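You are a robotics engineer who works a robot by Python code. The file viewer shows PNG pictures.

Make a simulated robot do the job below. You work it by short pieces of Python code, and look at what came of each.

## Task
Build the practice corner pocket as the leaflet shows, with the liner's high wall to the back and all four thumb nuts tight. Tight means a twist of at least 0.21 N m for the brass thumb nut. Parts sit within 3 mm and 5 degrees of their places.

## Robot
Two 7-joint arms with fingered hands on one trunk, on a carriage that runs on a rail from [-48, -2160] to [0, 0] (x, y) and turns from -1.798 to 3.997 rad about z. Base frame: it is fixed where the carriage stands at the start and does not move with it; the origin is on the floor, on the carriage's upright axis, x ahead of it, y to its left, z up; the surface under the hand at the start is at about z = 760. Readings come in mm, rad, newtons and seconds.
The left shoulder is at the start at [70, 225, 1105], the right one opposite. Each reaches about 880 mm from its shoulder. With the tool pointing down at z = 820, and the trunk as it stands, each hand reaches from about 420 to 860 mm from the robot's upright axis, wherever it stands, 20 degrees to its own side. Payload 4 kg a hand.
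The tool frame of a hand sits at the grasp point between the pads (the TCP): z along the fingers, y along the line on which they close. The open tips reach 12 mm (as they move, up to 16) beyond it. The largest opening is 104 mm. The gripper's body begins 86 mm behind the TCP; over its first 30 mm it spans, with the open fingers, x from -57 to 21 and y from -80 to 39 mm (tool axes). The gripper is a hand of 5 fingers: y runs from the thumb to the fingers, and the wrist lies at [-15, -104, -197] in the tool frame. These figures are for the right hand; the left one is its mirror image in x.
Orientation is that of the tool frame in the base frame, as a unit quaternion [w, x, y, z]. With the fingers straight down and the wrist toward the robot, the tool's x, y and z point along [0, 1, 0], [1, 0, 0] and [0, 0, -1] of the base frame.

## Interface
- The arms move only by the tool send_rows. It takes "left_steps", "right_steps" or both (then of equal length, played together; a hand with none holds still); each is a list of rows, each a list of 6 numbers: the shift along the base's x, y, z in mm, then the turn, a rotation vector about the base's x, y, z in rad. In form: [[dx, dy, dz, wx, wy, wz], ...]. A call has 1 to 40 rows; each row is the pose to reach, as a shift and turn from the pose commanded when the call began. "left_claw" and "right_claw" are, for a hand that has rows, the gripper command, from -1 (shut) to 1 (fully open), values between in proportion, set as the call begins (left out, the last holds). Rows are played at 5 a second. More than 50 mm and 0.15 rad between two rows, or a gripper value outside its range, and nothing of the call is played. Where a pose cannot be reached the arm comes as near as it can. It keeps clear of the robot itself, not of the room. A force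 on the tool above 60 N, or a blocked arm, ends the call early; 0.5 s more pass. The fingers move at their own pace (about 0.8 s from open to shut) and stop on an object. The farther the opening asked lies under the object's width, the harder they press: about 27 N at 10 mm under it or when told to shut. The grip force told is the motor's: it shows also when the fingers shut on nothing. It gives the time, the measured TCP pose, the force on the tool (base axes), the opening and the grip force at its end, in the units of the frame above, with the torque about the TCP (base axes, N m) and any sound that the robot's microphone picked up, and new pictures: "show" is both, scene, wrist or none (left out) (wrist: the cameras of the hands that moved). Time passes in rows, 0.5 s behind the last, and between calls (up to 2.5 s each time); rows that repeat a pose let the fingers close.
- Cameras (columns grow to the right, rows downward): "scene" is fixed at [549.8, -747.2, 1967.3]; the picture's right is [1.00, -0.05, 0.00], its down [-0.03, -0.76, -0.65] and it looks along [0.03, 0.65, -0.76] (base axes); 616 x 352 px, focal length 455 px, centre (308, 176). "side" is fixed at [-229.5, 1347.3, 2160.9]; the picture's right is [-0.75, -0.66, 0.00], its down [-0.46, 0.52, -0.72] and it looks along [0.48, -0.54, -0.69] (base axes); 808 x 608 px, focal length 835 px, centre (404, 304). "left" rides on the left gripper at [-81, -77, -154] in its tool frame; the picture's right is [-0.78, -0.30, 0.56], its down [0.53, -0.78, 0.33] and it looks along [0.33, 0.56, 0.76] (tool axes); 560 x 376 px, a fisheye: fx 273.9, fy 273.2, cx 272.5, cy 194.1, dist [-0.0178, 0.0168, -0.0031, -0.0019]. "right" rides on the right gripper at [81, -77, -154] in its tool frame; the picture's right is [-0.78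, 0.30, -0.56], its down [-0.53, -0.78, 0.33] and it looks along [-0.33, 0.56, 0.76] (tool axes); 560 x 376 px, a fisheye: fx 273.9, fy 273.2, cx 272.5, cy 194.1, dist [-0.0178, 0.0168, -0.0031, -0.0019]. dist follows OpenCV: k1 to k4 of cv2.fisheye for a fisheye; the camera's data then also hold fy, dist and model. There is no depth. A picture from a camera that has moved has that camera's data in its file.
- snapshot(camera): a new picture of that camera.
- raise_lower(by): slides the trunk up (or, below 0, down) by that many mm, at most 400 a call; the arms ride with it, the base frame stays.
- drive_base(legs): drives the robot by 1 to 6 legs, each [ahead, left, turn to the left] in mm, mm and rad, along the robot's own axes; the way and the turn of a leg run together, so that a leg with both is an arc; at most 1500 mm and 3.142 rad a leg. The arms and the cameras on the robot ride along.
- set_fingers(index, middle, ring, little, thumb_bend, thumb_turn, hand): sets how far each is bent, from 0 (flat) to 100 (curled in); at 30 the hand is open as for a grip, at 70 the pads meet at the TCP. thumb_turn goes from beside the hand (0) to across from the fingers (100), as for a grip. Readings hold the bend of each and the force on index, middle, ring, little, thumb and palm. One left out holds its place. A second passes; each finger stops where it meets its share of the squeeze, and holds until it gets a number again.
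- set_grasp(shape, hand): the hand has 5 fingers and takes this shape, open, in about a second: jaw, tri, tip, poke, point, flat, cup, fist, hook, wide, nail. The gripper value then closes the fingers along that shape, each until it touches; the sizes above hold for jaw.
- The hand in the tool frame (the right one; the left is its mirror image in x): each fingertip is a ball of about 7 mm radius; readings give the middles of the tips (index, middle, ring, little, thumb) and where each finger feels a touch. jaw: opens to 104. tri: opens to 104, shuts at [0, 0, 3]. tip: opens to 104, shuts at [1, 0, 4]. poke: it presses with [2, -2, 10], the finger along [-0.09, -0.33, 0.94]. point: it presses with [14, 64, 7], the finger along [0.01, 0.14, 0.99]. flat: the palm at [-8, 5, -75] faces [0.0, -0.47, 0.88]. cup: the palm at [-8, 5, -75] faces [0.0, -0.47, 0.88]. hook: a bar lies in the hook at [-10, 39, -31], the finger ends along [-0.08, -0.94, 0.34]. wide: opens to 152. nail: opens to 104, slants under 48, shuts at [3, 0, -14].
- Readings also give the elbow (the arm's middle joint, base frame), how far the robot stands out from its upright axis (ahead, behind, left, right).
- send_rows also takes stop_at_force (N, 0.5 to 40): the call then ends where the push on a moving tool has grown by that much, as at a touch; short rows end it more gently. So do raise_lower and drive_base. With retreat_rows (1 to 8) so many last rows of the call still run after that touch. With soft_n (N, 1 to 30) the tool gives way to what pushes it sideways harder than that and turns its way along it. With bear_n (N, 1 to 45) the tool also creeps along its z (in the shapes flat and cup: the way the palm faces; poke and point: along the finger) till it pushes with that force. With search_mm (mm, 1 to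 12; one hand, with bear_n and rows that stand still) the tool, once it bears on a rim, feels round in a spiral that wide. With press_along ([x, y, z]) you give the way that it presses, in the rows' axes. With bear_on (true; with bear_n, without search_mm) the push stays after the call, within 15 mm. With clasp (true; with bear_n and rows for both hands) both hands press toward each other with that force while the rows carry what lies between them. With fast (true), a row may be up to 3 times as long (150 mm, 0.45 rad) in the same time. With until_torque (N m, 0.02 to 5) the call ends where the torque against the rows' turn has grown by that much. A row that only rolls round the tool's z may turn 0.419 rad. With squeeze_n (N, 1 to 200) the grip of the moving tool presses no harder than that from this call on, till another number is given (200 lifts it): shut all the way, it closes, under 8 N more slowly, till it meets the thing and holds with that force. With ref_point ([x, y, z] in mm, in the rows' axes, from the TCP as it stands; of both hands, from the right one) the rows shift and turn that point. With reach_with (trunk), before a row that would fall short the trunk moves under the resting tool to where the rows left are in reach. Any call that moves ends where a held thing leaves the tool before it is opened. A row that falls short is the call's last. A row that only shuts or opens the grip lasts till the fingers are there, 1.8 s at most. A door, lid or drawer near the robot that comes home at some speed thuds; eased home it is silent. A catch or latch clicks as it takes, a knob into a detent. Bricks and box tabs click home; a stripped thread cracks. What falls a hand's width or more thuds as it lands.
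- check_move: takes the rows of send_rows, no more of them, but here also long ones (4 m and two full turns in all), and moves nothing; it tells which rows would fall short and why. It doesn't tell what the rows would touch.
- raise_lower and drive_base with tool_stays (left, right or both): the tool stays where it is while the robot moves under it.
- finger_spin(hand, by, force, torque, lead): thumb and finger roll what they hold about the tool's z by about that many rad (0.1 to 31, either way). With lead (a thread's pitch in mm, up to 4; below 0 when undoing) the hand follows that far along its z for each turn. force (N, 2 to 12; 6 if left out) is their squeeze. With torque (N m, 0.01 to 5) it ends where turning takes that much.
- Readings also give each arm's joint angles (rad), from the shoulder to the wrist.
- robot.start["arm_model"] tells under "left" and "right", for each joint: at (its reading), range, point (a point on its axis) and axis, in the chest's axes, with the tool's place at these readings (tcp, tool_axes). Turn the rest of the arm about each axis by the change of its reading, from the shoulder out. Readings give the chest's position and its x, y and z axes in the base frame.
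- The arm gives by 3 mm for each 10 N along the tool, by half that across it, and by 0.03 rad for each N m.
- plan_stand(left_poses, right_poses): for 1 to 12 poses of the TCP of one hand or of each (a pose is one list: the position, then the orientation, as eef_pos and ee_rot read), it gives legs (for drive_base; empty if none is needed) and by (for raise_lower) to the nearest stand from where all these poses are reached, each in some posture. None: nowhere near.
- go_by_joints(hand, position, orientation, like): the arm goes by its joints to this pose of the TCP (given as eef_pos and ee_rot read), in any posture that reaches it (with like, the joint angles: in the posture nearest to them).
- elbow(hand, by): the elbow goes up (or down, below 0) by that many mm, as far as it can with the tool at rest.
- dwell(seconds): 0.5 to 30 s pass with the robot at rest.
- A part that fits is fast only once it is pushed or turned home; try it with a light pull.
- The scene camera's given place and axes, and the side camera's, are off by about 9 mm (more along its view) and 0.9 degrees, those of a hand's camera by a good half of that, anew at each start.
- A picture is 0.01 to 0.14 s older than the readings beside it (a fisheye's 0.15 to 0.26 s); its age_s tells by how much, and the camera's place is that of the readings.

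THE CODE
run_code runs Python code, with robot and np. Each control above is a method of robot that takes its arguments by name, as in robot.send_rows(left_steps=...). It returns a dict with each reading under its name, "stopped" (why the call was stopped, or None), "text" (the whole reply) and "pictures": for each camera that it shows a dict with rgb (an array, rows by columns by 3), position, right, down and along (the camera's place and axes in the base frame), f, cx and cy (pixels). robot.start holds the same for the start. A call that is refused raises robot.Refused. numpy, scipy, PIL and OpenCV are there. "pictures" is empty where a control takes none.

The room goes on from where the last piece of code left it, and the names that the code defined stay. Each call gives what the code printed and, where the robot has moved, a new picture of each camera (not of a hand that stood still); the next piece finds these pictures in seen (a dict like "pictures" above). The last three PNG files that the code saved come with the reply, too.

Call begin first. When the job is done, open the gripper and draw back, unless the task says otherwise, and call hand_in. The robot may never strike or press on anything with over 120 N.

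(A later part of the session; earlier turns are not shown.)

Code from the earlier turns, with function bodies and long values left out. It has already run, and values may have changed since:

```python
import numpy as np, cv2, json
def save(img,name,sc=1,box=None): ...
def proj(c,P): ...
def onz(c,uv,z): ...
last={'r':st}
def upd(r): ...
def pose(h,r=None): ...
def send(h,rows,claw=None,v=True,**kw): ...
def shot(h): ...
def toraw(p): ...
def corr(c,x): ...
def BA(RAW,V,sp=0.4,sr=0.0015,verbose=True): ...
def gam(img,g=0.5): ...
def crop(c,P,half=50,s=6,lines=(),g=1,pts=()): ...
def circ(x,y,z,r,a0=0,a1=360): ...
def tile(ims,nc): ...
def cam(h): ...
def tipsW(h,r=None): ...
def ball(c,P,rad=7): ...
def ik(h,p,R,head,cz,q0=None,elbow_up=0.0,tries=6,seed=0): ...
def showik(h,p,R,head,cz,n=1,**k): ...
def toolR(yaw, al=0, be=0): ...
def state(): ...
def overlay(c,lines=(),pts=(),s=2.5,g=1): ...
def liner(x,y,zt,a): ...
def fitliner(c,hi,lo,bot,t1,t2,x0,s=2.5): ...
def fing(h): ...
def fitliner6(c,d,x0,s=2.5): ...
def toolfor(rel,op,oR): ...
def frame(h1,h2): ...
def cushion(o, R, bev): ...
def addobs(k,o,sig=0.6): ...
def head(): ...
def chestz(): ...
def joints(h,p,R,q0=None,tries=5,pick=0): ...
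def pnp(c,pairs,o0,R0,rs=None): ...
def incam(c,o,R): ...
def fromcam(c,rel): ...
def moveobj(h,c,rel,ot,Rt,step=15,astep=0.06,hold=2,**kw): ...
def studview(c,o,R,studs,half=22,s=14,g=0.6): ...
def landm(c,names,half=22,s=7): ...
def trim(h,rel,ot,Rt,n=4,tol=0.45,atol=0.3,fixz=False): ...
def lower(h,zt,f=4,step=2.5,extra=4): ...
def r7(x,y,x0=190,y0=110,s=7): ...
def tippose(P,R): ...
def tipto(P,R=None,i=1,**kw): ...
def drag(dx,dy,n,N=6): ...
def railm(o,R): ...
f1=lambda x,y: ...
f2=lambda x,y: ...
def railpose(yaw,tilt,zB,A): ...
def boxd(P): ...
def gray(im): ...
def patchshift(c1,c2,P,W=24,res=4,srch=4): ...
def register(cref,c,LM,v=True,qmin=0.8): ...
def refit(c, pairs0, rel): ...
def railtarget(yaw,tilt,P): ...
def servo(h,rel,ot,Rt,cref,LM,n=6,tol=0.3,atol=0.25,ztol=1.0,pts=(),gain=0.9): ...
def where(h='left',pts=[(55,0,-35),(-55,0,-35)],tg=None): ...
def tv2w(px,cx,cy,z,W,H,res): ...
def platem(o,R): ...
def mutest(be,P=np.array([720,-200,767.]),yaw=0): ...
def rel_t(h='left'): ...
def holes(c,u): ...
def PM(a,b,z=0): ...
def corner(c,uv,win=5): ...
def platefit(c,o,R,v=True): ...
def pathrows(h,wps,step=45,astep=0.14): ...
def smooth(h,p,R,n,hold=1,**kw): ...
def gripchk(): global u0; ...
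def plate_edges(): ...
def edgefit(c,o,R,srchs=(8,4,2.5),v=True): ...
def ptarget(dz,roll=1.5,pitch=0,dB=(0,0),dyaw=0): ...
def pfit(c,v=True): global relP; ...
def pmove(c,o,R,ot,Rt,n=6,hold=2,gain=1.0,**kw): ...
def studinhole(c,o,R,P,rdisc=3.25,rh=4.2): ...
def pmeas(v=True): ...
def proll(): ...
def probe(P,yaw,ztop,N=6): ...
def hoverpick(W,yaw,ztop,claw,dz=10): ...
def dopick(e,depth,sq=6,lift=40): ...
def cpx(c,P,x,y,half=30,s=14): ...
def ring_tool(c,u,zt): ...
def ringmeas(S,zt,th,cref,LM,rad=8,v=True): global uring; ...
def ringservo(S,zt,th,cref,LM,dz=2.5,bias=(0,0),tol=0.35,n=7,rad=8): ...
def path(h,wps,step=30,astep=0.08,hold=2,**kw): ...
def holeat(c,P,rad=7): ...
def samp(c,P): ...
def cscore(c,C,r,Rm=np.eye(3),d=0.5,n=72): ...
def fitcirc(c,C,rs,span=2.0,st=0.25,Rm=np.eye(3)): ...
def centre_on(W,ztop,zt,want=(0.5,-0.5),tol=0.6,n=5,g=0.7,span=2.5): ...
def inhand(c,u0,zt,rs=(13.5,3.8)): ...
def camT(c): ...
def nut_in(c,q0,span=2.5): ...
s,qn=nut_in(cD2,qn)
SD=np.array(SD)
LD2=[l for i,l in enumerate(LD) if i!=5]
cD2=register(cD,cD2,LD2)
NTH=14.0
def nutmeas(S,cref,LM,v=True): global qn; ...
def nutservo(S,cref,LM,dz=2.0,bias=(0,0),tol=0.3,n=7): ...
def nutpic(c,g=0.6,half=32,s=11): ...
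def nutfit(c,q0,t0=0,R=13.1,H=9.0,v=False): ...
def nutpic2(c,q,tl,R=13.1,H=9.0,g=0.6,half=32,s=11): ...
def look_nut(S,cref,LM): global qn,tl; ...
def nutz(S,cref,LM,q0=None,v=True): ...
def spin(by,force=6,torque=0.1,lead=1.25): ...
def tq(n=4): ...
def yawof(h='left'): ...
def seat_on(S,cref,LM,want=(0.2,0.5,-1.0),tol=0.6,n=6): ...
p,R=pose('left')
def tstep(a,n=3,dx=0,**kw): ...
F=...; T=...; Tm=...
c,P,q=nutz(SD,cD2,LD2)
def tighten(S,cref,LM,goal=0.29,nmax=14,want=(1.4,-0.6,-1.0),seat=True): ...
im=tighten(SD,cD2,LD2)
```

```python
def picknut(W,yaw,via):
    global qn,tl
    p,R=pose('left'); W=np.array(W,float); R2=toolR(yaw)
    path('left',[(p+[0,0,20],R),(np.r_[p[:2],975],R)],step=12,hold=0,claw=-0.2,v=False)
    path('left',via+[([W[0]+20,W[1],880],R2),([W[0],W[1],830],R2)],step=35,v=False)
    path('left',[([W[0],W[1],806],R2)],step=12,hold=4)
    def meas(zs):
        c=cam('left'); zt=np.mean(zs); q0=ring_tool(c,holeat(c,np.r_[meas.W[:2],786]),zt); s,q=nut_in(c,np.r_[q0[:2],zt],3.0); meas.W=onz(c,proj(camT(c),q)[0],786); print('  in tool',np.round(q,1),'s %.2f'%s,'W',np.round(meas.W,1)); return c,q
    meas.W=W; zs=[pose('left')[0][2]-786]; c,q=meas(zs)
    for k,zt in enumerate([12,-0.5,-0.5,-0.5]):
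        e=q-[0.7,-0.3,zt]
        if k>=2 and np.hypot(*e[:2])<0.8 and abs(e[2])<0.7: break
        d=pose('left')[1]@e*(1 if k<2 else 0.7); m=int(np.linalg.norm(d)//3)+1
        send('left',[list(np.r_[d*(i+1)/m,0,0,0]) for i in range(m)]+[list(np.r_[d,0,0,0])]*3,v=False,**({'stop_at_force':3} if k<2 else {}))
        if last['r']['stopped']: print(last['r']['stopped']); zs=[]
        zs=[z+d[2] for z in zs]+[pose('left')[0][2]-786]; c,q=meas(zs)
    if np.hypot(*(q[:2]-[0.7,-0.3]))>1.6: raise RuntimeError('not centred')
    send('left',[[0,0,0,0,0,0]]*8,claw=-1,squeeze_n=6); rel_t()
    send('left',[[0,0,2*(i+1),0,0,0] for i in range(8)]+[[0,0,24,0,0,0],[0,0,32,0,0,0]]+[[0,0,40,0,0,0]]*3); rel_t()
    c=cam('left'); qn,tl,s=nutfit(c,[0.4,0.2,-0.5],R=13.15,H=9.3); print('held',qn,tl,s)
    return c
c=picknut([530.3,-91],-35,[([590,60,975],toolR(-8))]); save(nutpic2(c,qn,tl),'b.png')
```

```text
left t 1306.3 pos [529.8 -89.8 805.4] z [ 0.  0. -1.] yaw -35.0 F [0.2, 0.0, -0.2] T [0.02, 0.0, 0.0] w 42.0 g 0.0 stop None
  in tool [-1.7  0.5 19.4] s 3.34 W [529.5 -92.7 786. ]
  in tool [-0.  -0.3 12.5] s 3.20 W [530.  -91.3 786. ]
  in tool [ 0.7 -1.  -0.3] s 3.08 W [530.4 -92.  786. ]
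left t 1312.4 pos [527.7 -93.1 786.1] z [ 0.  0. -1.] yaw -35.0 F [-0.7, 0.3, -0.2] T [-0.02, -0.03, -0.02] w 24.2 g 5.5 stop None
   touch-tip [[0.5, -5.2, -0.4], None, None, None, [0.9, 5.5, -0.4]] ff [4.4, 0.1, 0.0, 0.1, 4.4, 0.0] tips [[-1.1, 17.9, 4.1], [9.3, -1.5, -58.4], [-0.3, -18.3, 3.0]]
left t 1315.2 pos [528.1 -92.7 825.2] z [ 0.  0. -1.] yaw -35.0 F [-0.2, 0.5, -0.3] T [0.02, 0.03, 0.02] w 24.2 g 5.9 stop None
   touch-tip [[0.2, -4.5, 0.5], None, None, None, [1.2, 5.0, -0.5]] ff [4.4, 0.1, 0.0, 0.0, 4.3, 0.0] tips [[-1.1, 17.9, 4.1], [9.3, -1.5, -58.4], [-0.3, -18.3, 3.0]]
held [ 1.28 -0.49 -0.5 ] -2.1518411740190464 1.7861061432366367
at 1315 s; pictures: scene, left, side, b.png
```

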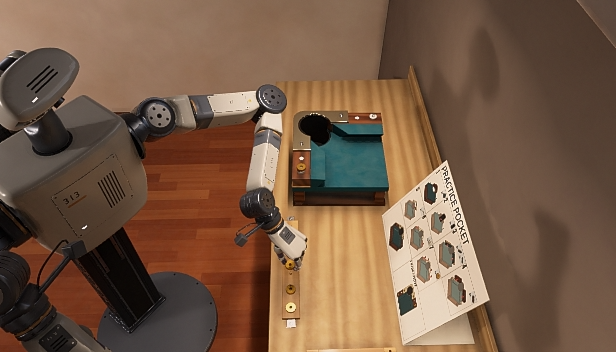

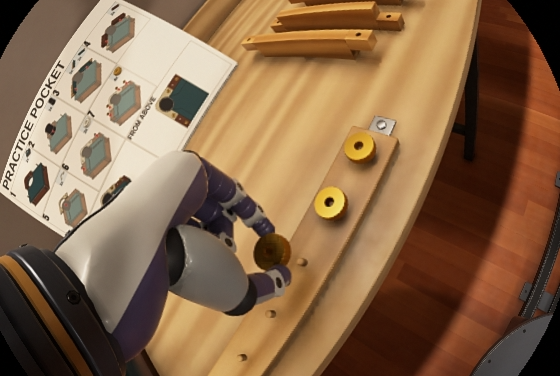

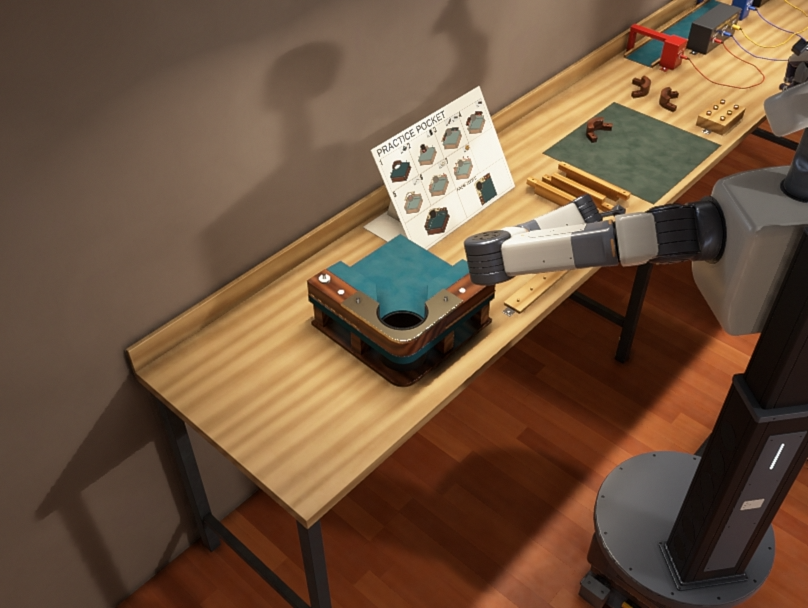

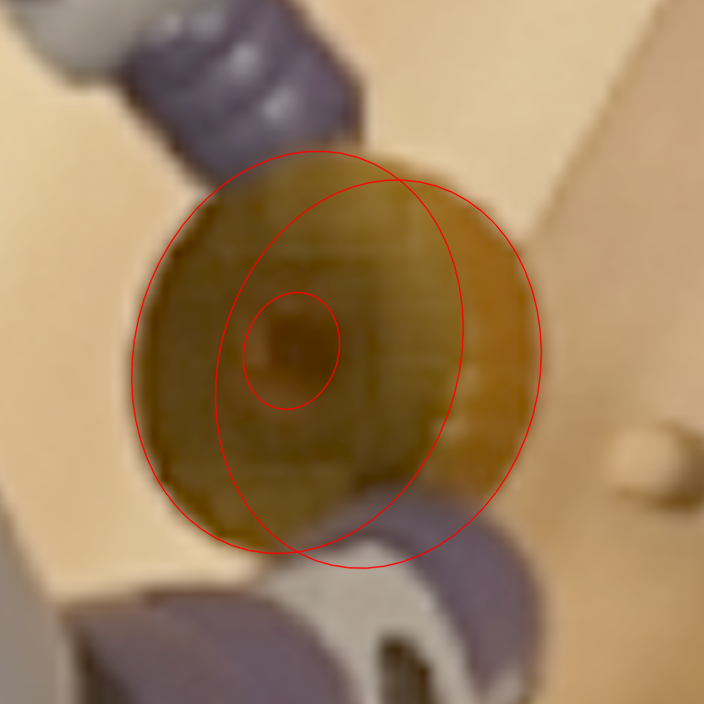

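```python
def bring(S,yaw,via):
    R=toolR(yaw); hp=np.array(S)+26*R[:,0]-R@(qn+[0,0,NTH]); p,R0=pose('left')
    path('left',[(np.r_[p[0]+15,p[1]+20,890],R0),([590,60,978],toolR(-8))],step=24,hold=0,v=False)
    path('left',via+[([hp[0],hp[1],978],R)],step=22,v=False)
    path('left',[([hp[0],hp[1],hp[2]+7],R)],step=8,hold=6); rel_t()
    return cam('left')
SC=np.array([578.8,300.2,921.5])
cC=bring(SC,25,[]); qn,tl,s=nutfit(cC,qn,R=13.15,H=9.3); print(qn,tl,s)
save(overlay(cC,pts=[SC]+[p for p,_ in LD2]),'a.png'); save(crop(cC,SC,30,14,lines=[circ(*SC,3.25),circ(SC[0],SC[1],909,4.5)]),'b.png')
```

```text
left t 1322.8 pos [566.5 322.3 942.2] z [-0.  0. -1.] yaw 24.9 F [-0.4, 1.7, -0.5] T [0.01, -0.04, 0.03] w 24.1 g 5.4 stop None
   touch-tip [[0.4, -4.8, 0.1], None, None, None, [2.0, 4.7, -0.5]] ff [4.2, 0.0, 0.0, 0.0, 4.1, 0.0] tips [[-1.1, 17.9, 4.1], [9.3, -1.5, -58.4], [-0.3, -18.3, 3.0]]
[ 1.04 -0.51 -0.5 ] -2.381153989072613 1.9318660210443732
at 1323 s; pictures: scene, left, side, a.png, b.png
```

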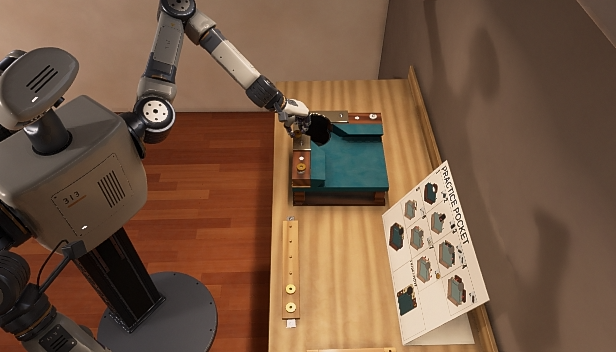

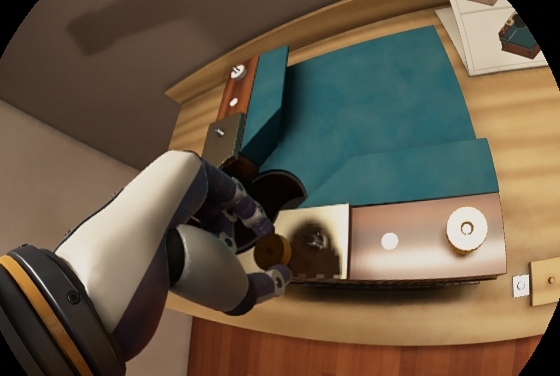

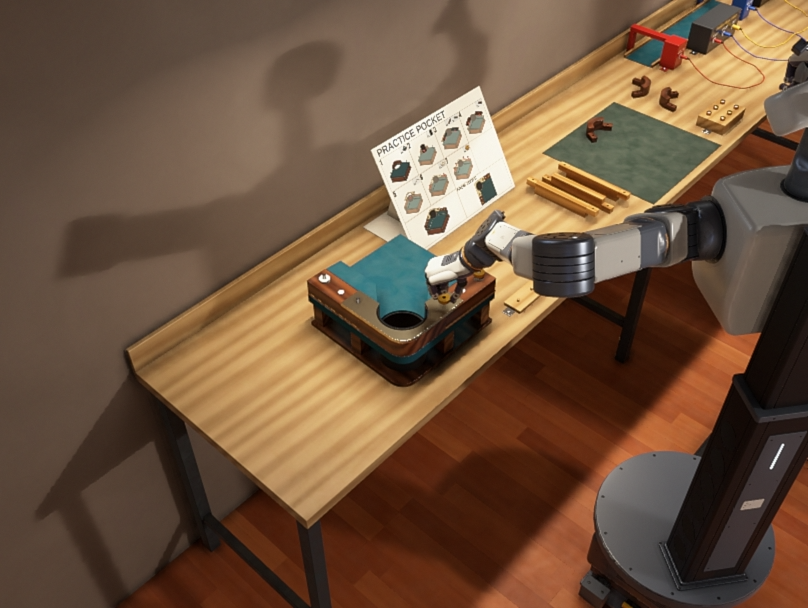

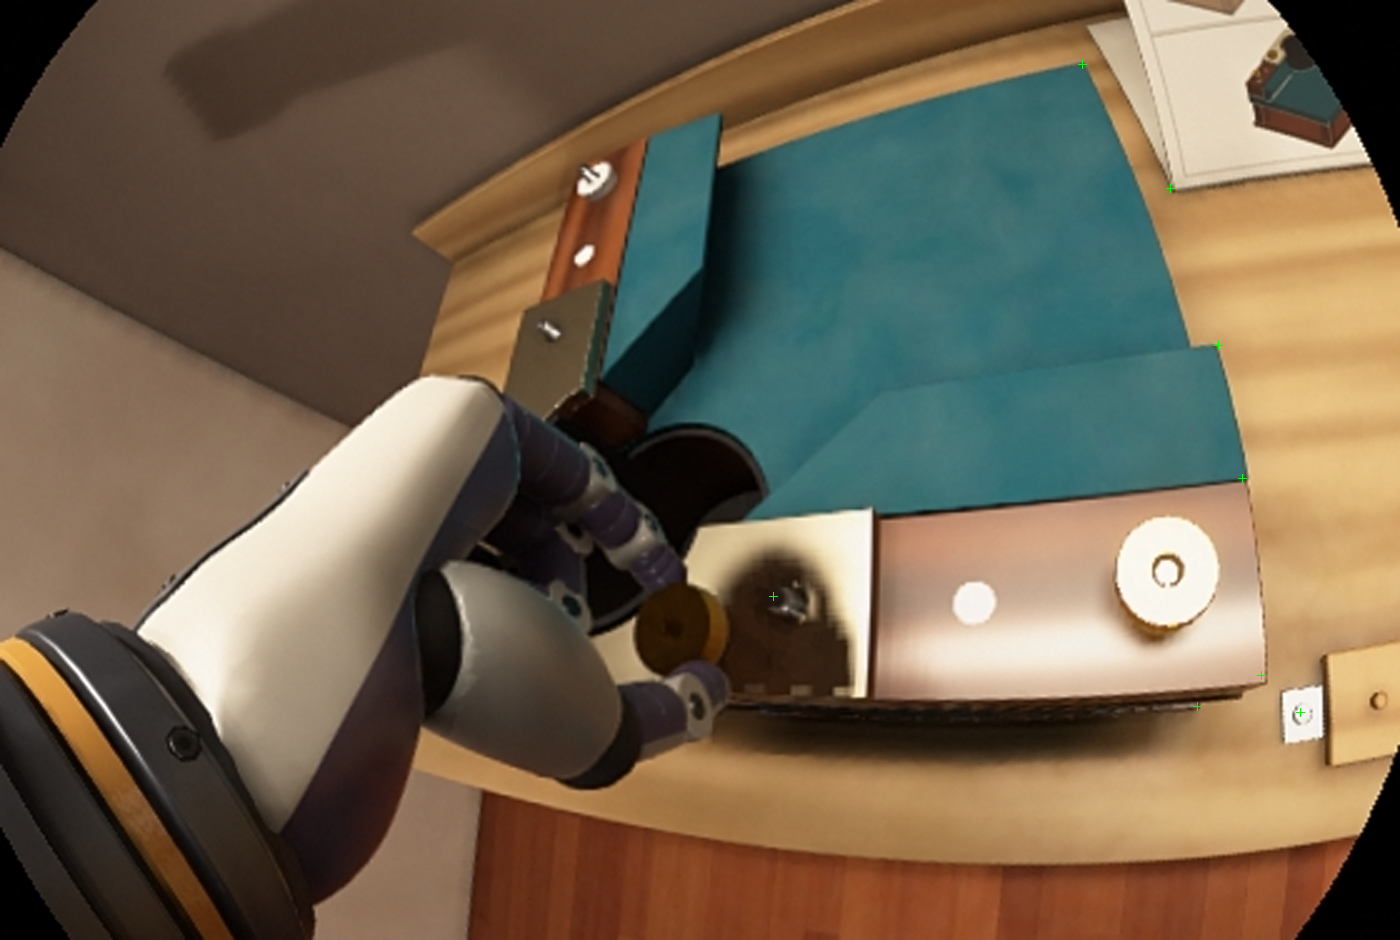

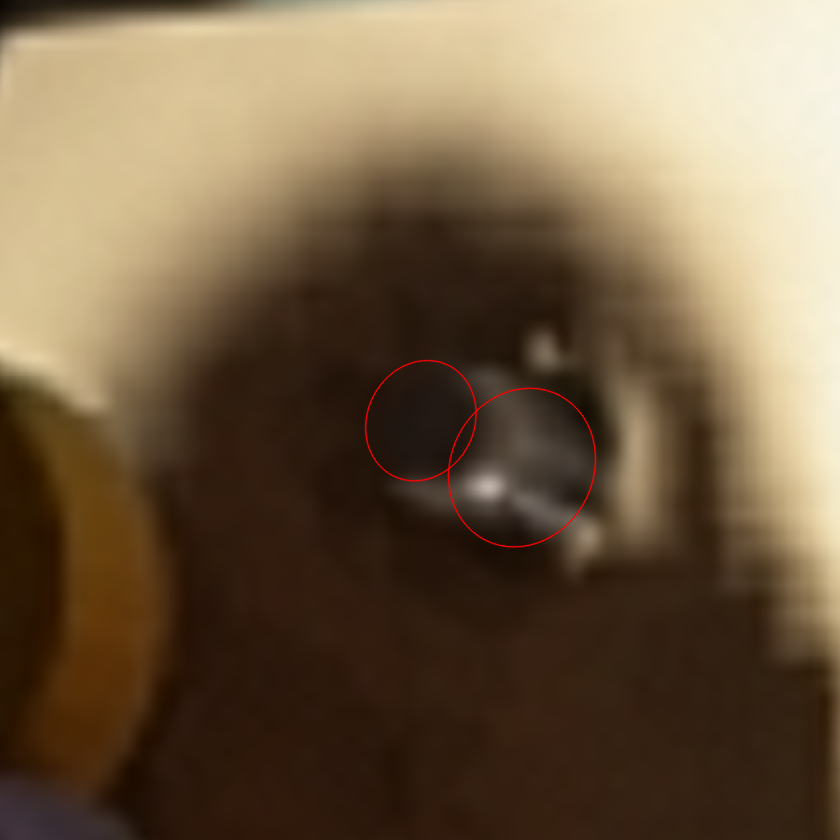

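```python
LC=[(onz(cC,toraw(p),z),W) for p,z,W in [((975,603),902,18),((1217,346),902,14),((1243,479),902,12),((1265,682),902,12),((871,509),909,10),((1083,64),860,26),((720,115),902,20),((584,255),902,26),((1171,189),761,30),((1301,713),763,26),((699,266),902,20)]]
for P,W in LC: print(np.round(P,1))
im=crop(cC,SC,16,26).astype(float); im=np.clip((im-15)*4,0,255).astype(np.uint8)
im2=crop(cC,SC,16,26,lines=[circ(*SC,3.25),circ(SC[0],SC[1],920.5,4),circ(SC[0],SC[1],909,4)],g=0.5)
save(tile([im,im2],2),'b.png')
```

```text
[575.4 244.1 902. ]
[642.5 155.6 902. ]
[599.5 159.1 902. ]
[543.2 161.5 902. ]
[606.4 273.5 909. ]
[845.7 146.2 860. ]
[847.5 342.2 902. ]
[777.7 425.9 902. ]
[834.1 105.1 761. ]
[533.1 108.9 763. ]
[736.5 349.1 902. ]
at 1323 s; pictures: b.png
```

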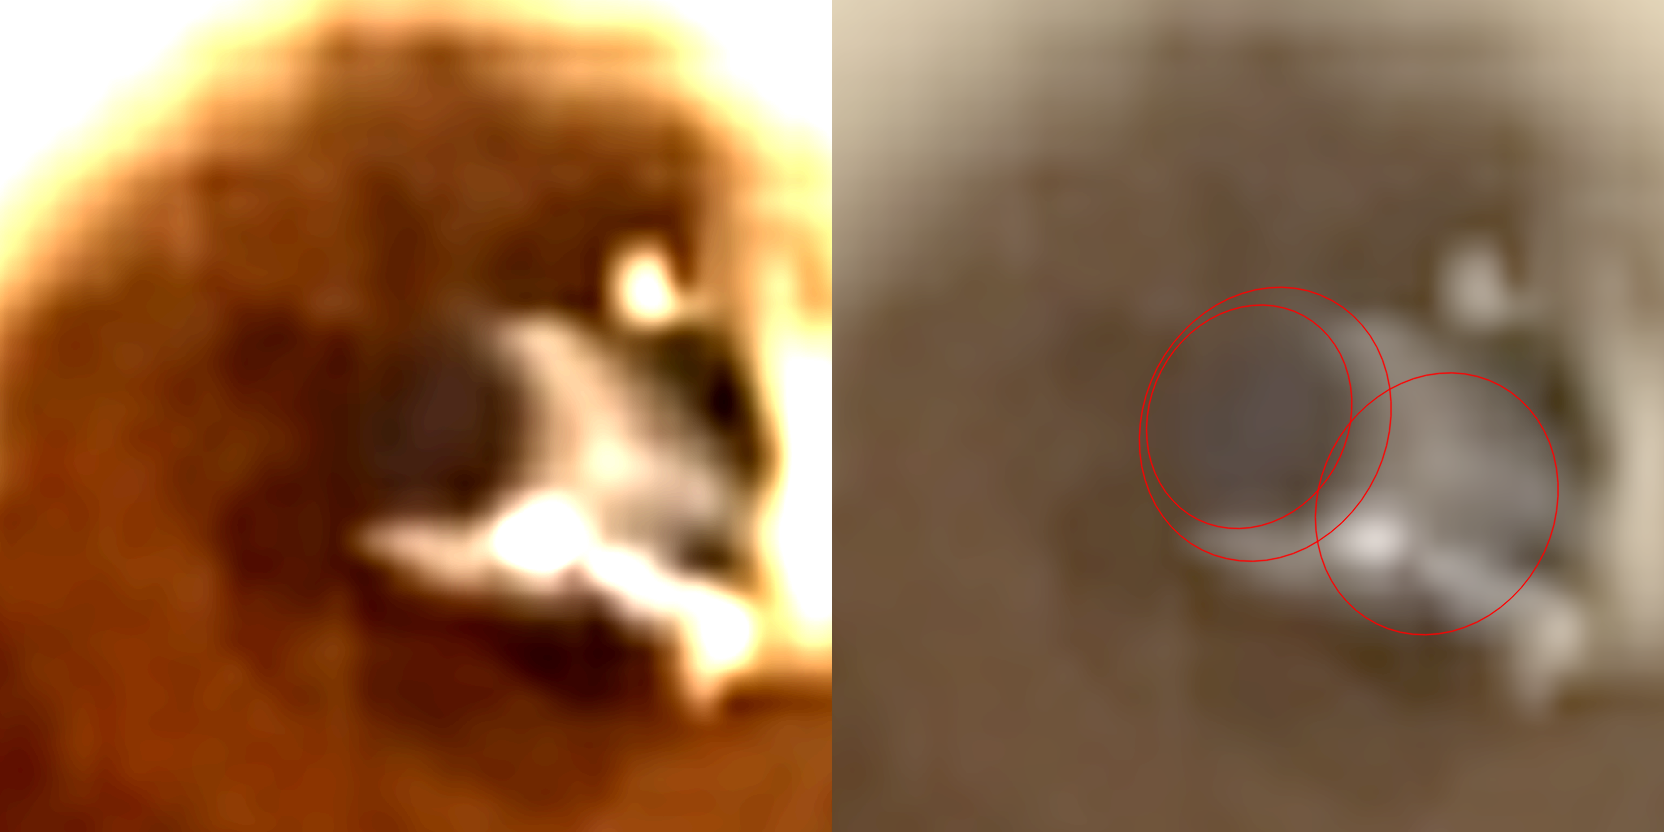

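```python
def place(S,cref,LM):
    b=pose('left')[1]@[0.5,0,0]
    c,e=nutservo(S,cref,LM,dz=2.5,bias=b[:2],tol=0.45,n=6); ee=np.clip(-(e[:2]-b[:2])*0.5,-0.5,0.5)
    send('left',[[ee[0],ee[1],-0.6*(i+1),0,0,0] for i in range(11)]+[[ee[0],ee[1],-6.6,0,0,0]]*2,stop_at_force=2.0); rel_t()
    return look_nut(S,cref,LM)
c=place(SC,cC,LC); save(nutpic2(c,qn,tl),'b.png')
```

```text
off [-12.37  20.77   7.39] on ray [-10.94  25.61] nut in tool [ 1.  -0.5 -0.5] s 2.75 F [-0.4, 1.7, -0.5]
  off [0.49 0.2  5.26] on ray [1.5  3.64] nut in tool [ 1.  -0.7 -0.5] s 2.94 F [-0.1, -0.3, -1.0]
  off [0.92 0.33 3.8 ] on ray [1.66 2.81] nut in tool [ 0.8 -0.3 -0.5] s 3.07 F [0.4, 1.0, -0.1]
  off [-0.43  0.21  2.53] on ray [0.06 1.87] nut in tool [ 1.  -0.7 -0.5] s 3.10 F [0.5, 0.1, -0.6]
left t 1329.1 pos [579.2 301.8 931.3] z [-0.  0. -1.] yaw 24.9 F [-0.7, 0.4, -1.3] T [0.02, -0.01, 0.01] w 23.8 g 5.9 stop None
   touch-tip [[0.0, -5.7, -0.8], None, None, None, [0.4, 5.5, -0.3]] ff [4.1, 0.1, 0.0, 0.0, 4.4, 0.1] tips [[-1.1, 17.9, 4.1], [9.3, -1.5, -58.4], [-0.3, -18.3, 3.0]]
  top off [-0.5   0.16 10.89] foot off [-0.01 -0.85 -3.06] tilt -4.8 q [ 1.  -0.6 -0.5] s 2.01 F [-0.7, 0.4, -1.3] T [0.02, -0.01, 0.01]
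at 1329 s; pictures: scene, left, side, b.png
```

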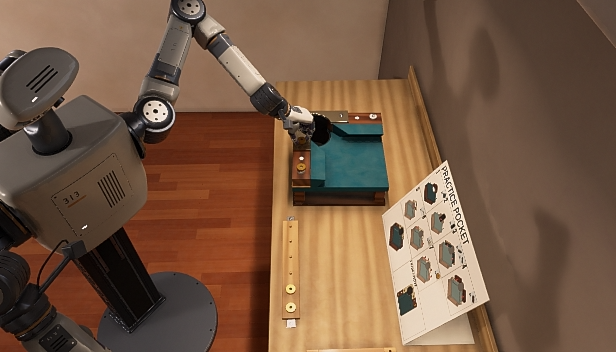

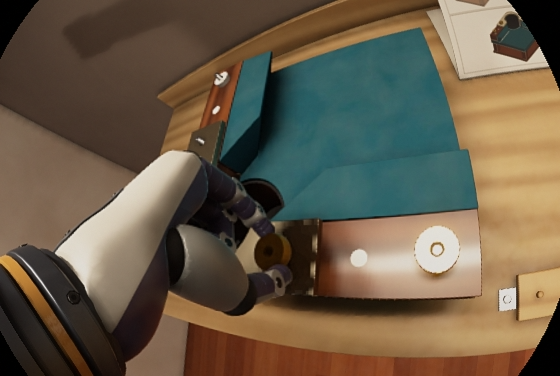

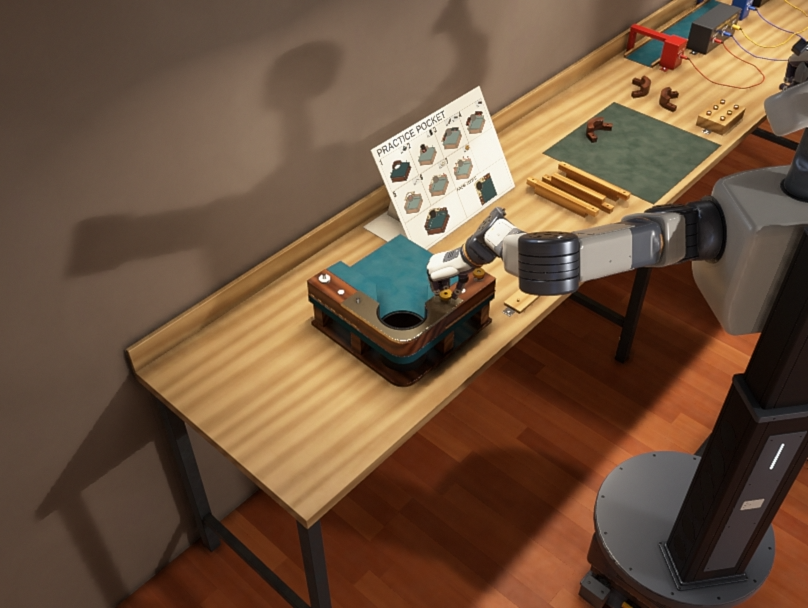

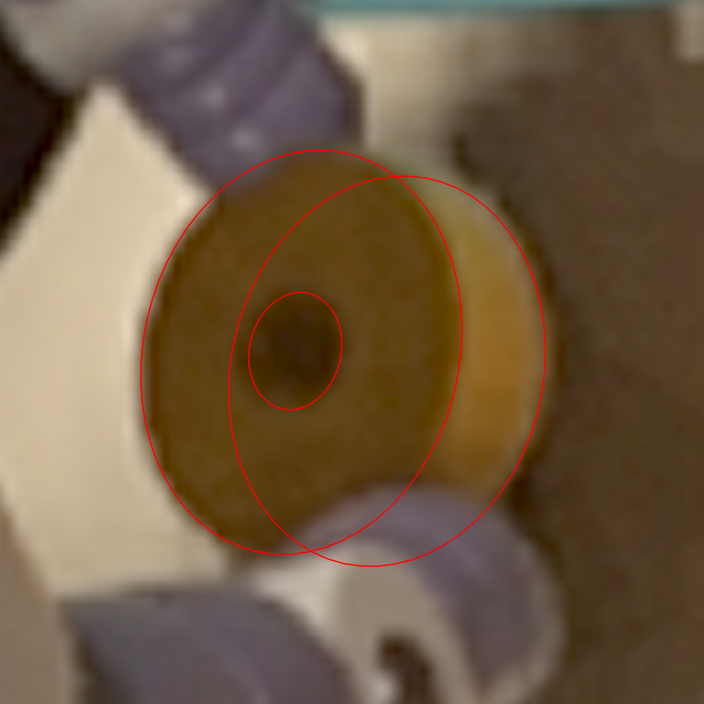

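```python
def lower2(S,cref,LM,dx,depth=6):
    d=pose('left')[1]@[dx,0,0]
    send('left',[[d[0],d[1],0,0,0,0]]*2+[[d[0],d[1],-0.5*(i+1),0,0,0] for i in range(int(depth*2))]+[[d[0],d[1],-depth,0,0,0]]*2,stop_at_force=2.5); rel_t()
    return look_nut(S,cref,LM)
c=lower2(SC,cC,LC,-0.6); save(nutpic2(c,qn,tl),'b.png')
```

```text
left t 1331.4 pos [577.8 299.9 929.2] z [-0.  0. -1.] yaw 24.9 F [-0.6, 0.9, 0.2] T [0.03, -0.02, 0.04] w 21.6 g 5.9 stop stopped in row 9 (left hand): the force on the tool changed by as much as was asked; the commanded pose now lies on the row's line, as far along as the tool got
   touch-tip [[-1.5, -4.1, 0.4], None, None, None, [1.7, 5.3, 0.5]] ff [5.1, 0.0, 0.0, 0.0, 5.0, 0.0] tips [[0.3, 17.3, 3.5], [9.3, -1.5, -58.4], [-1.5, -18.9, 2.4]]
  top off [-0.81 -1.31  8.51] foot off [-0.66 -1.58 -5.49] tilt -1.5 q [ 0.7 -1.1 -0.5] s 1.89 F [-0.6, 0.9, 0.2] T [0.03, -0.02, 0.04]
at 1331 s; pictures: scene, side, b.png
```

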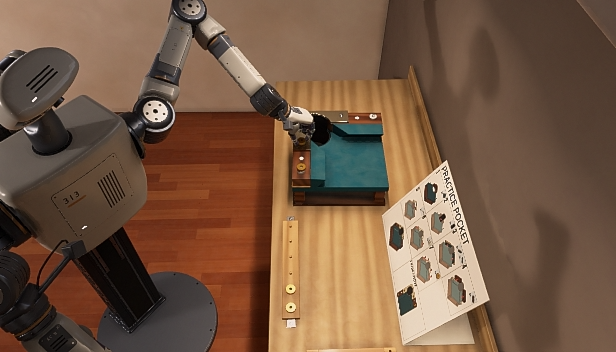

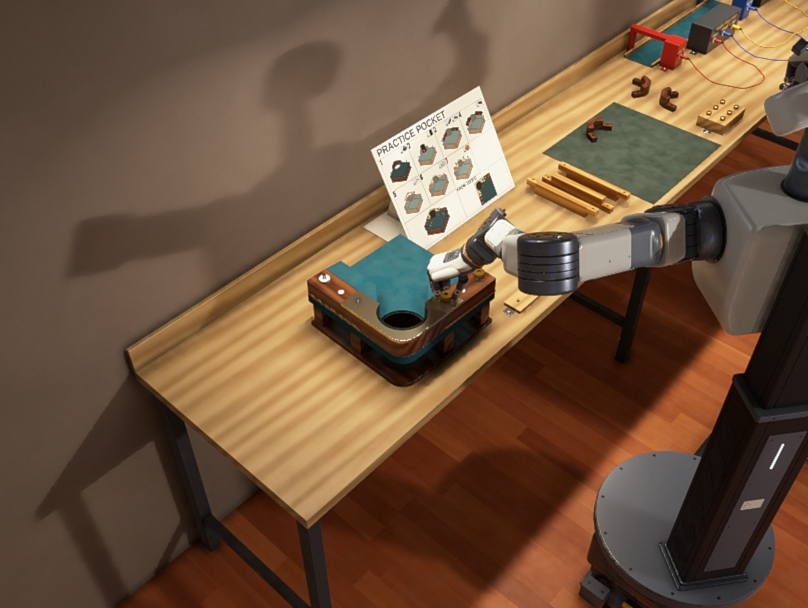

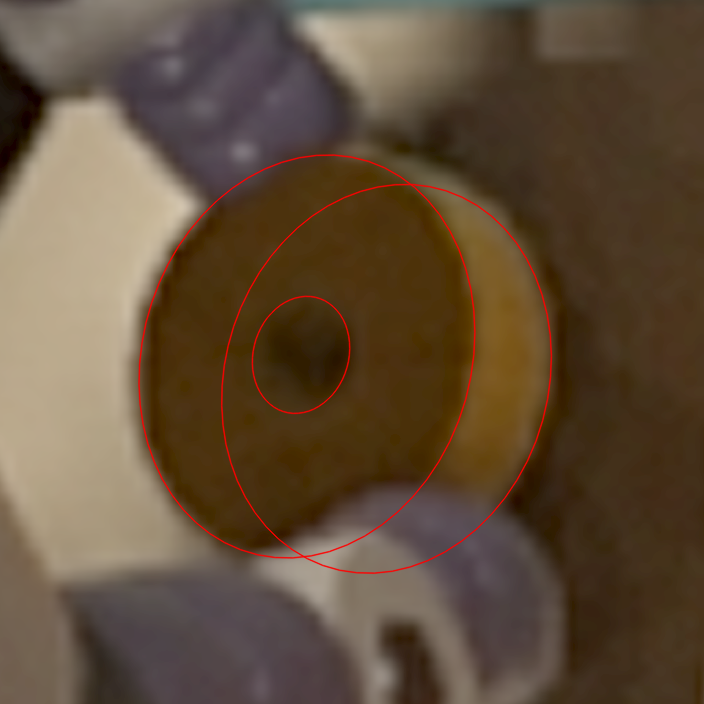

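```python
spin(6.3,torque=0.08); c,P,q=nutz(SC,cC,LC); im=crop(c,P,32,11,lines=[circ(*P,13.15),circ(*P,3.8)],g=0.6)
if not last['r']['stopped']:
    c,P,q=seat_on(SC,cC,LC,want=(0.8,-0.5,-0.3),tol=0.7,n=3)
    spin(12.6,torque=0.08); c,P,q=nutz(SC,cC,LC)
save(tile([im,crop(c,P,32,11,lines=[circ(*P,13.15),circ(*P,3.8)],g=0.6)],2),'b.png')
```

```text
left t 1353.8 pos [579.6 299.7 928.2] z [-0.  0. -1.] yaw 24.9 F [0.9, -1.0, -0.2] T [0.01, 0.0, -0.01] w 29.9 g 0.1 stop None
   >> fingers rolled: 6.266
    ['fingers rolled: 6.266', 'strokes: 11']
  nut top z 926.50 lat 0.25 s 2.17 in tool [ 2.2 -0.4  1.4]
  nut top z 926.50 lat 0.25 s 2.18 in tool [ 2.2 -0.4  1.4]
  nut top z 926.75 lat 0.25 s 2.08 in tool [ 1.  -0.1  0.3]
left t 1398.7 pos [578.  301.7 923.9] z [-0.  0. -1.] yaw 24.9 F [0.3, 0.9, 0.1] T [0.0, 0.04, 0.0] w 33.5 g 0.0 stop None
   >> fingers rolled: 12.619
    ['fingers rolled: 12.619', 'strokes: 21']
  nut top z 923.75 lat 0.25 s 1.97 in tool [ 0.8 -0.3  0.6]
at 1399 s; pictures: scene, left, side, b.png
```

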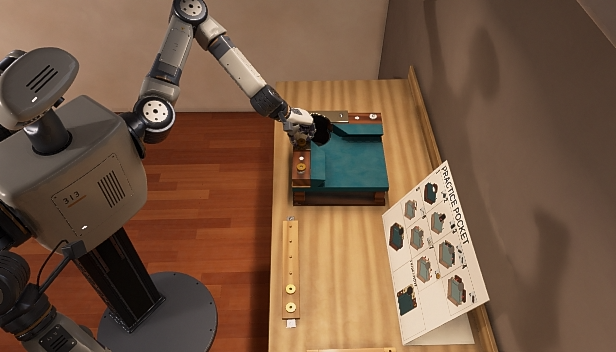

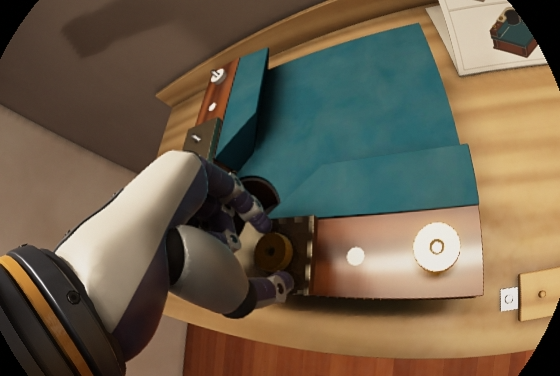

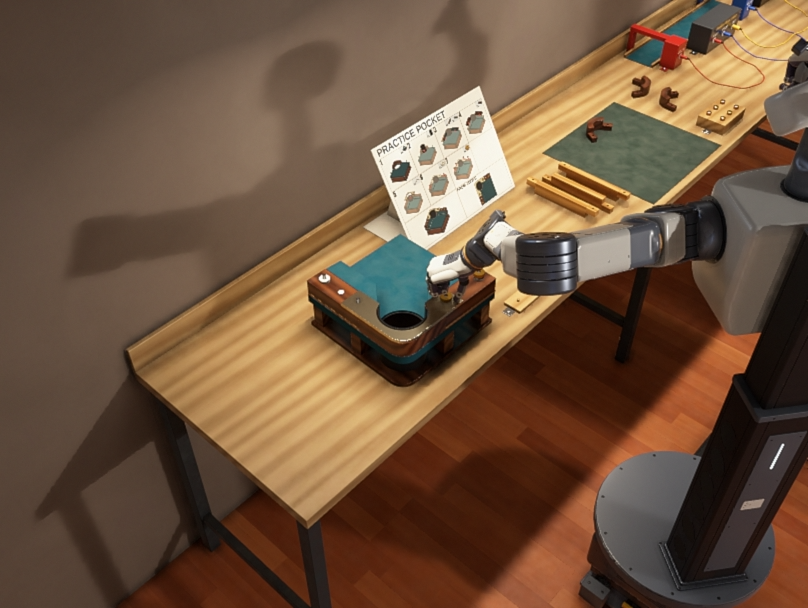

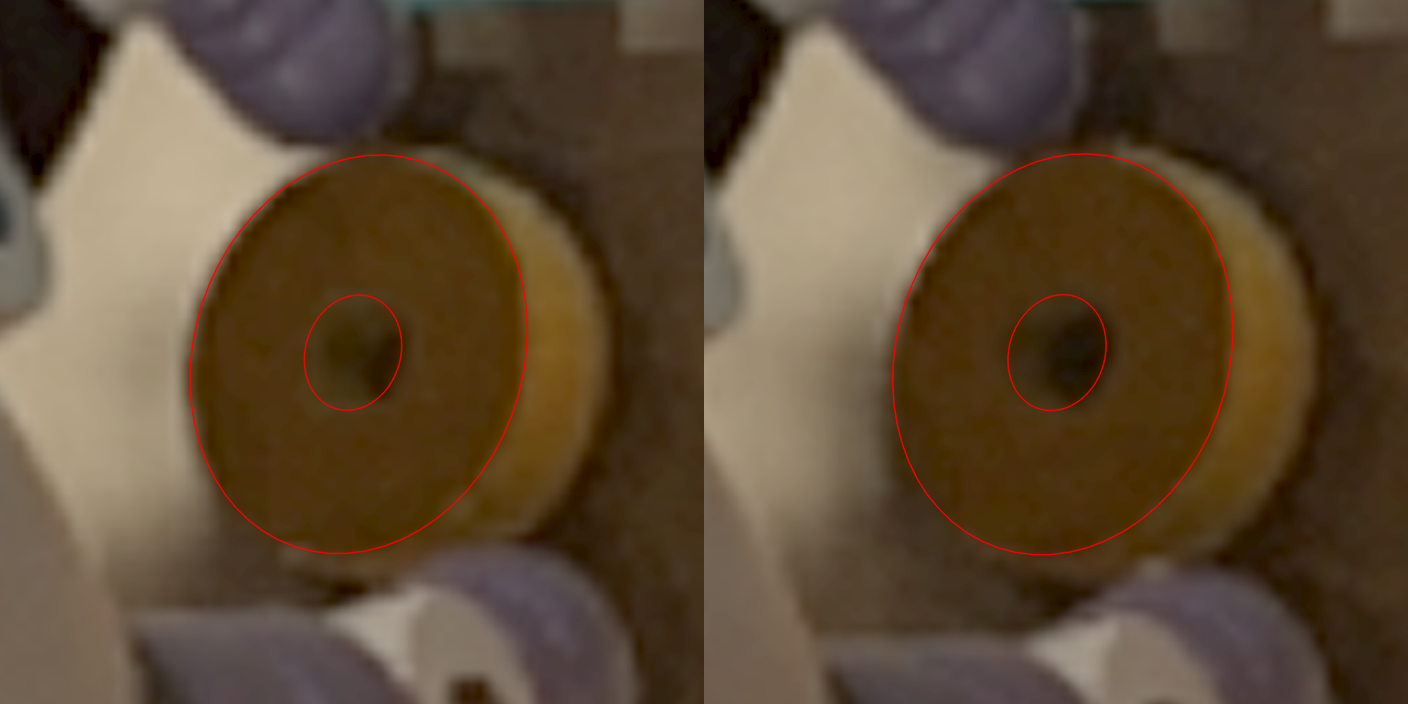

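```python
spin(10,torque=0.08,lead=1.0); c,P,q=nutz(SC,cC,LC); rel_t()
save(crop(c,P,32,11,lines=[circ(*P,13.15),circ(*P,3.8)],g=0.6),'b.png'); print([l for l in last['r']['text'].split('\n') if 'allow' in l])
```

```text
left t 1429.2 pos [577.4 300.3 921.5] z [ 0.01  0.   -1.  ] yaw 3.6 F [0.0, 0.9, 1.2] T [0.01, -0.01, 0.0] w 30.7 g 0.2 stop the twist at the wrist rose to the torque asked for
   >> fingers rolled: 3.718
    ['fingers rolled: 3.718', 'strokes: 8', 'stopped: the twist at the wrist rose to the torque asked for']
  nut top z 923.50 lat -0.25 s 1.97 in tool [ 0.7  0.6 -0.1]
   touch-tip None ff [0.2, 0.0, 0.0, 0.0, 0.2, 0.0] tips [[-0.1, 22.3, 4.4], [9.2, -2.2, -58.4], [-2.3, -23.5, 3.0]]
[]
at 1429 s; pictures: scene, left, side, b.png
```

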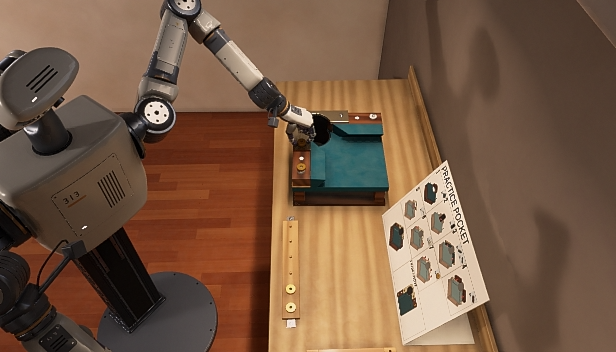

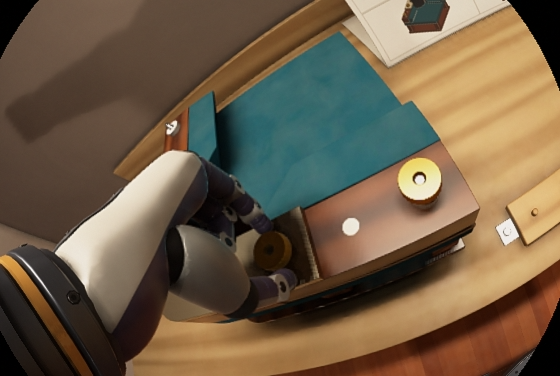

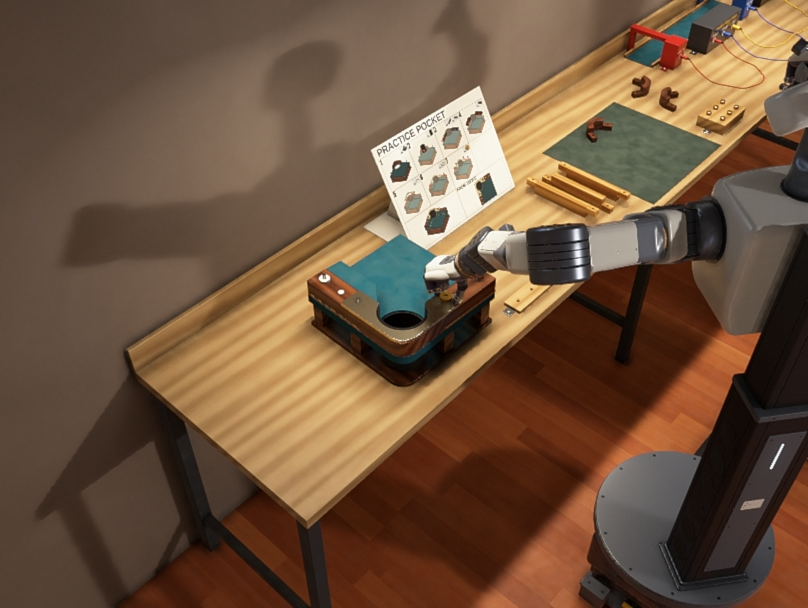

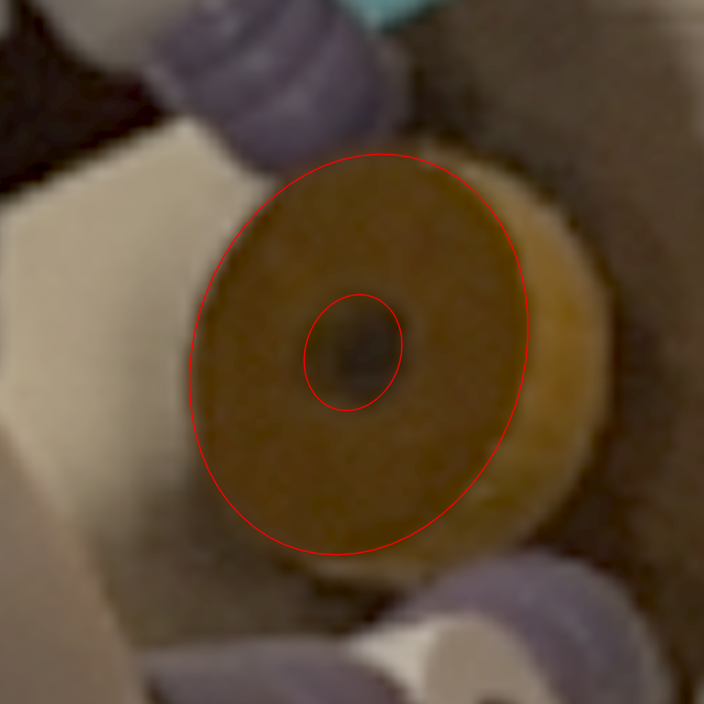

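```python
def windback(yaw,up=4):
    send('left',[[0,0,up/2,0,0,0]]+[[0,0,up,0,0,0]]*3,claw=-0.25,v=False)
    p,R=pose('left'); path('left',[(p,toolR(yaw))],astep=0.08,v=False)
    send('left',[[0,0,0,0,0,0]]*3,claw=-0.33)
windback(42)
im=tighten(SC,cC,LC,want=(1.4,-0.6,-0.2),nmax=16); save(im,'b.png')
```

```text
left t 1433.6 pos [578.2 301.9 924.1] z [-0. -0. -1.] yaw 42.1 F [0.7, -0.6, 0.0] T [0.0, 0.01, 0.0] w 35.5 g 0.0 stop None
  nut top z 923.50 lat 0.50 s 1.95 in tool [ 0.4 -0.5  3. ]
  nut top z 924.00 lat 0.75 s 1.82 in tool [ 1.8 -0.8  0.4]
   touch-tip [[0.2, -4.4, 0.1], None, None, None, [2.0, 6.2, 0.3]] ff [8.0, 0.0, 0.0, 0.0, 8.1, 0.0] tips [[-0.7, 16.5, 4.2], [7.9, -3.8, -57.2], [-0.9, -20.3, 3.5]]
yaw 42.2 Ftool [ 0.6 -1.5  0. ] Tz 0.067 (first 0.05 sd 0.005) ff [24.1, 0.0, 25.6] tips [[-0.2, 15.4, 4.6], [-0.4, -17.5, 3.1]] 
yaw 39.8 Ftool [ 0.7 -0.8  0.1] Tz 0.113 (first 0.12 sd 0.010) ff [25.3, 0.1, 25.8] tips [[0.1, 16.9, 4.6], [-1.8, -18.1, 3.4]] 
yaw 37.7 Ftool [ 0.1 -0.   0.2] Tz 0.153 (first 0.18 sd 0.030) ff [26.7, 0.0, 26.8] tips [[0.1, 16.9, 4.6], [-0.8, -18.2, 3.2]] 
yaw 36.0 Ftool [-0.9 -0.6  0.4] Tz 0.197 (first 0.19 sd 0.000) ff [26.2, 0.1, 27.8] tips [[0.1, 16.9, 4.6], [1.1, -18.3, 2.9]] 
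yaw 34.5 Ftool [-1.1 -1.1 -0.2] Tz 0.177 (first 0.21 sd 0.010) ff [26.4, 0.0, 27.4] tips [[0.1, 16.9, 4.6], [1.1, -18.3, 2.9]] 
yaw 32.5 Ftool [-1.8 -1.8 -0.2] Tz 0.217 (first 0.21 sd 0.000) ff [26.0, 0.1, 28.2] tips [[0.1, 16.9, 4.6], [1.1, -18.3, 2.9]] 
yaw 30.9 Ftool [-2.5 -1.2  0.4] Tz 0.222 (first 0.23 sd 0.012) ff [26.1, 0.0, 28.2] tips [[0.1, 16.9, 4.6], [1.1, -18.3, 2.9]] 
yaw 29.1 Ftool [-2.2 -1.6 -1.7] Tz 0.216 (first 0.22 sd 0.023) ff [26.4, 0.1, 28.3] tips [[0.1, 16.9, 4.6], [1.1, -18.3, 2.9]] 
yaw 27.3 Ftool [-2.1 -2.  -0.4] Tz 0.210 (first 0.22 sd 0.031) ff [25.2, 0.1, 27.5] tips [[-0.8, 17.5, 3.7], [1.1, -18.3, 2.9]] 
yaw 25.6 Ftool [-1.9 -1.3  0. ] Tz 0.206 (first 0.22 sd 0.026) ff [25.5, 0.0, 27.4] tips [[-0.8, 17.5, 3.7], [-0.3, -18.1, 1.1]] 
yaw 24.0 Ftool [-0.8 -2.4 -0. ] Tz 0.204 (first 0.22 sd 0.007) ff [25.3, 0.0, 27.8] tips [[-0.2, 17.3, 3.7], [-1.3, -17.7, 2.9]] 
yaw 22.6 Ftool [-0.2 -2.9  0.1] Tz 0.242 (first 0.23 sd 0.009) ff [25.3, 0.0, 28.2] tips [[-0.2, 17.3, 3.7], [-1.3, -17.7, 2.9]] 
yaw 20.8 Ftool [-2.5 -1.6 -0.1] Tz 0.238 (first 0.23 sd 0.021) ff [26.1, 0.0, 28.3] tips [[-1.1, 16.7, 4.8], [-0.1, -18.3, 2.1]] 
yaw 18.8 Ftool [-2.2 -2.1 -0.1] Tz 0.238 (first 0.24 sd 0.015) ff [25.3, 0.0, 27.6] tips [[-1.1, 16.7, 4.8], [-0.1, -18.3, 2.1]] 
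yaw 17.2 Ftool [-2.1 -1.4  0.3] Tz 0.210 (first 0.22 sd 0.008) ff [25.4, 0.0, 27.4] tips [[-1.1, 16.7, 4.8], [-0.1, -18.3, 2.1]] 
yaw 15.3 Ftool [-0.5 -3.3 -0.2] Tz 0.160 (first 0.20 sd 0.022) ff [24.0, 0.0, 27.2] tips [[-1.1, 16.7, 4.8], [-2.3, -18.2, 3.2]] 
left t 1475.8 pos [578.8 301.9 924.7] z [ 0.  0. -1.] yaw 15.1 F [-0.3, -0.1, 0.9] T [-0.03, -0.01, -0.02] w 36.0 g 0.0 stop None
  nut top z 923.25 lat 0.00 s 1.87 in tool [ 1.1 -0.7  1.7]
free (array([-0.15,  0.02,  0.17]), array([0.02, 0.01, 0.01]), np.float64(0.0082915619758885))
at 1478 s; pictures: scene, left, side, b.png
```

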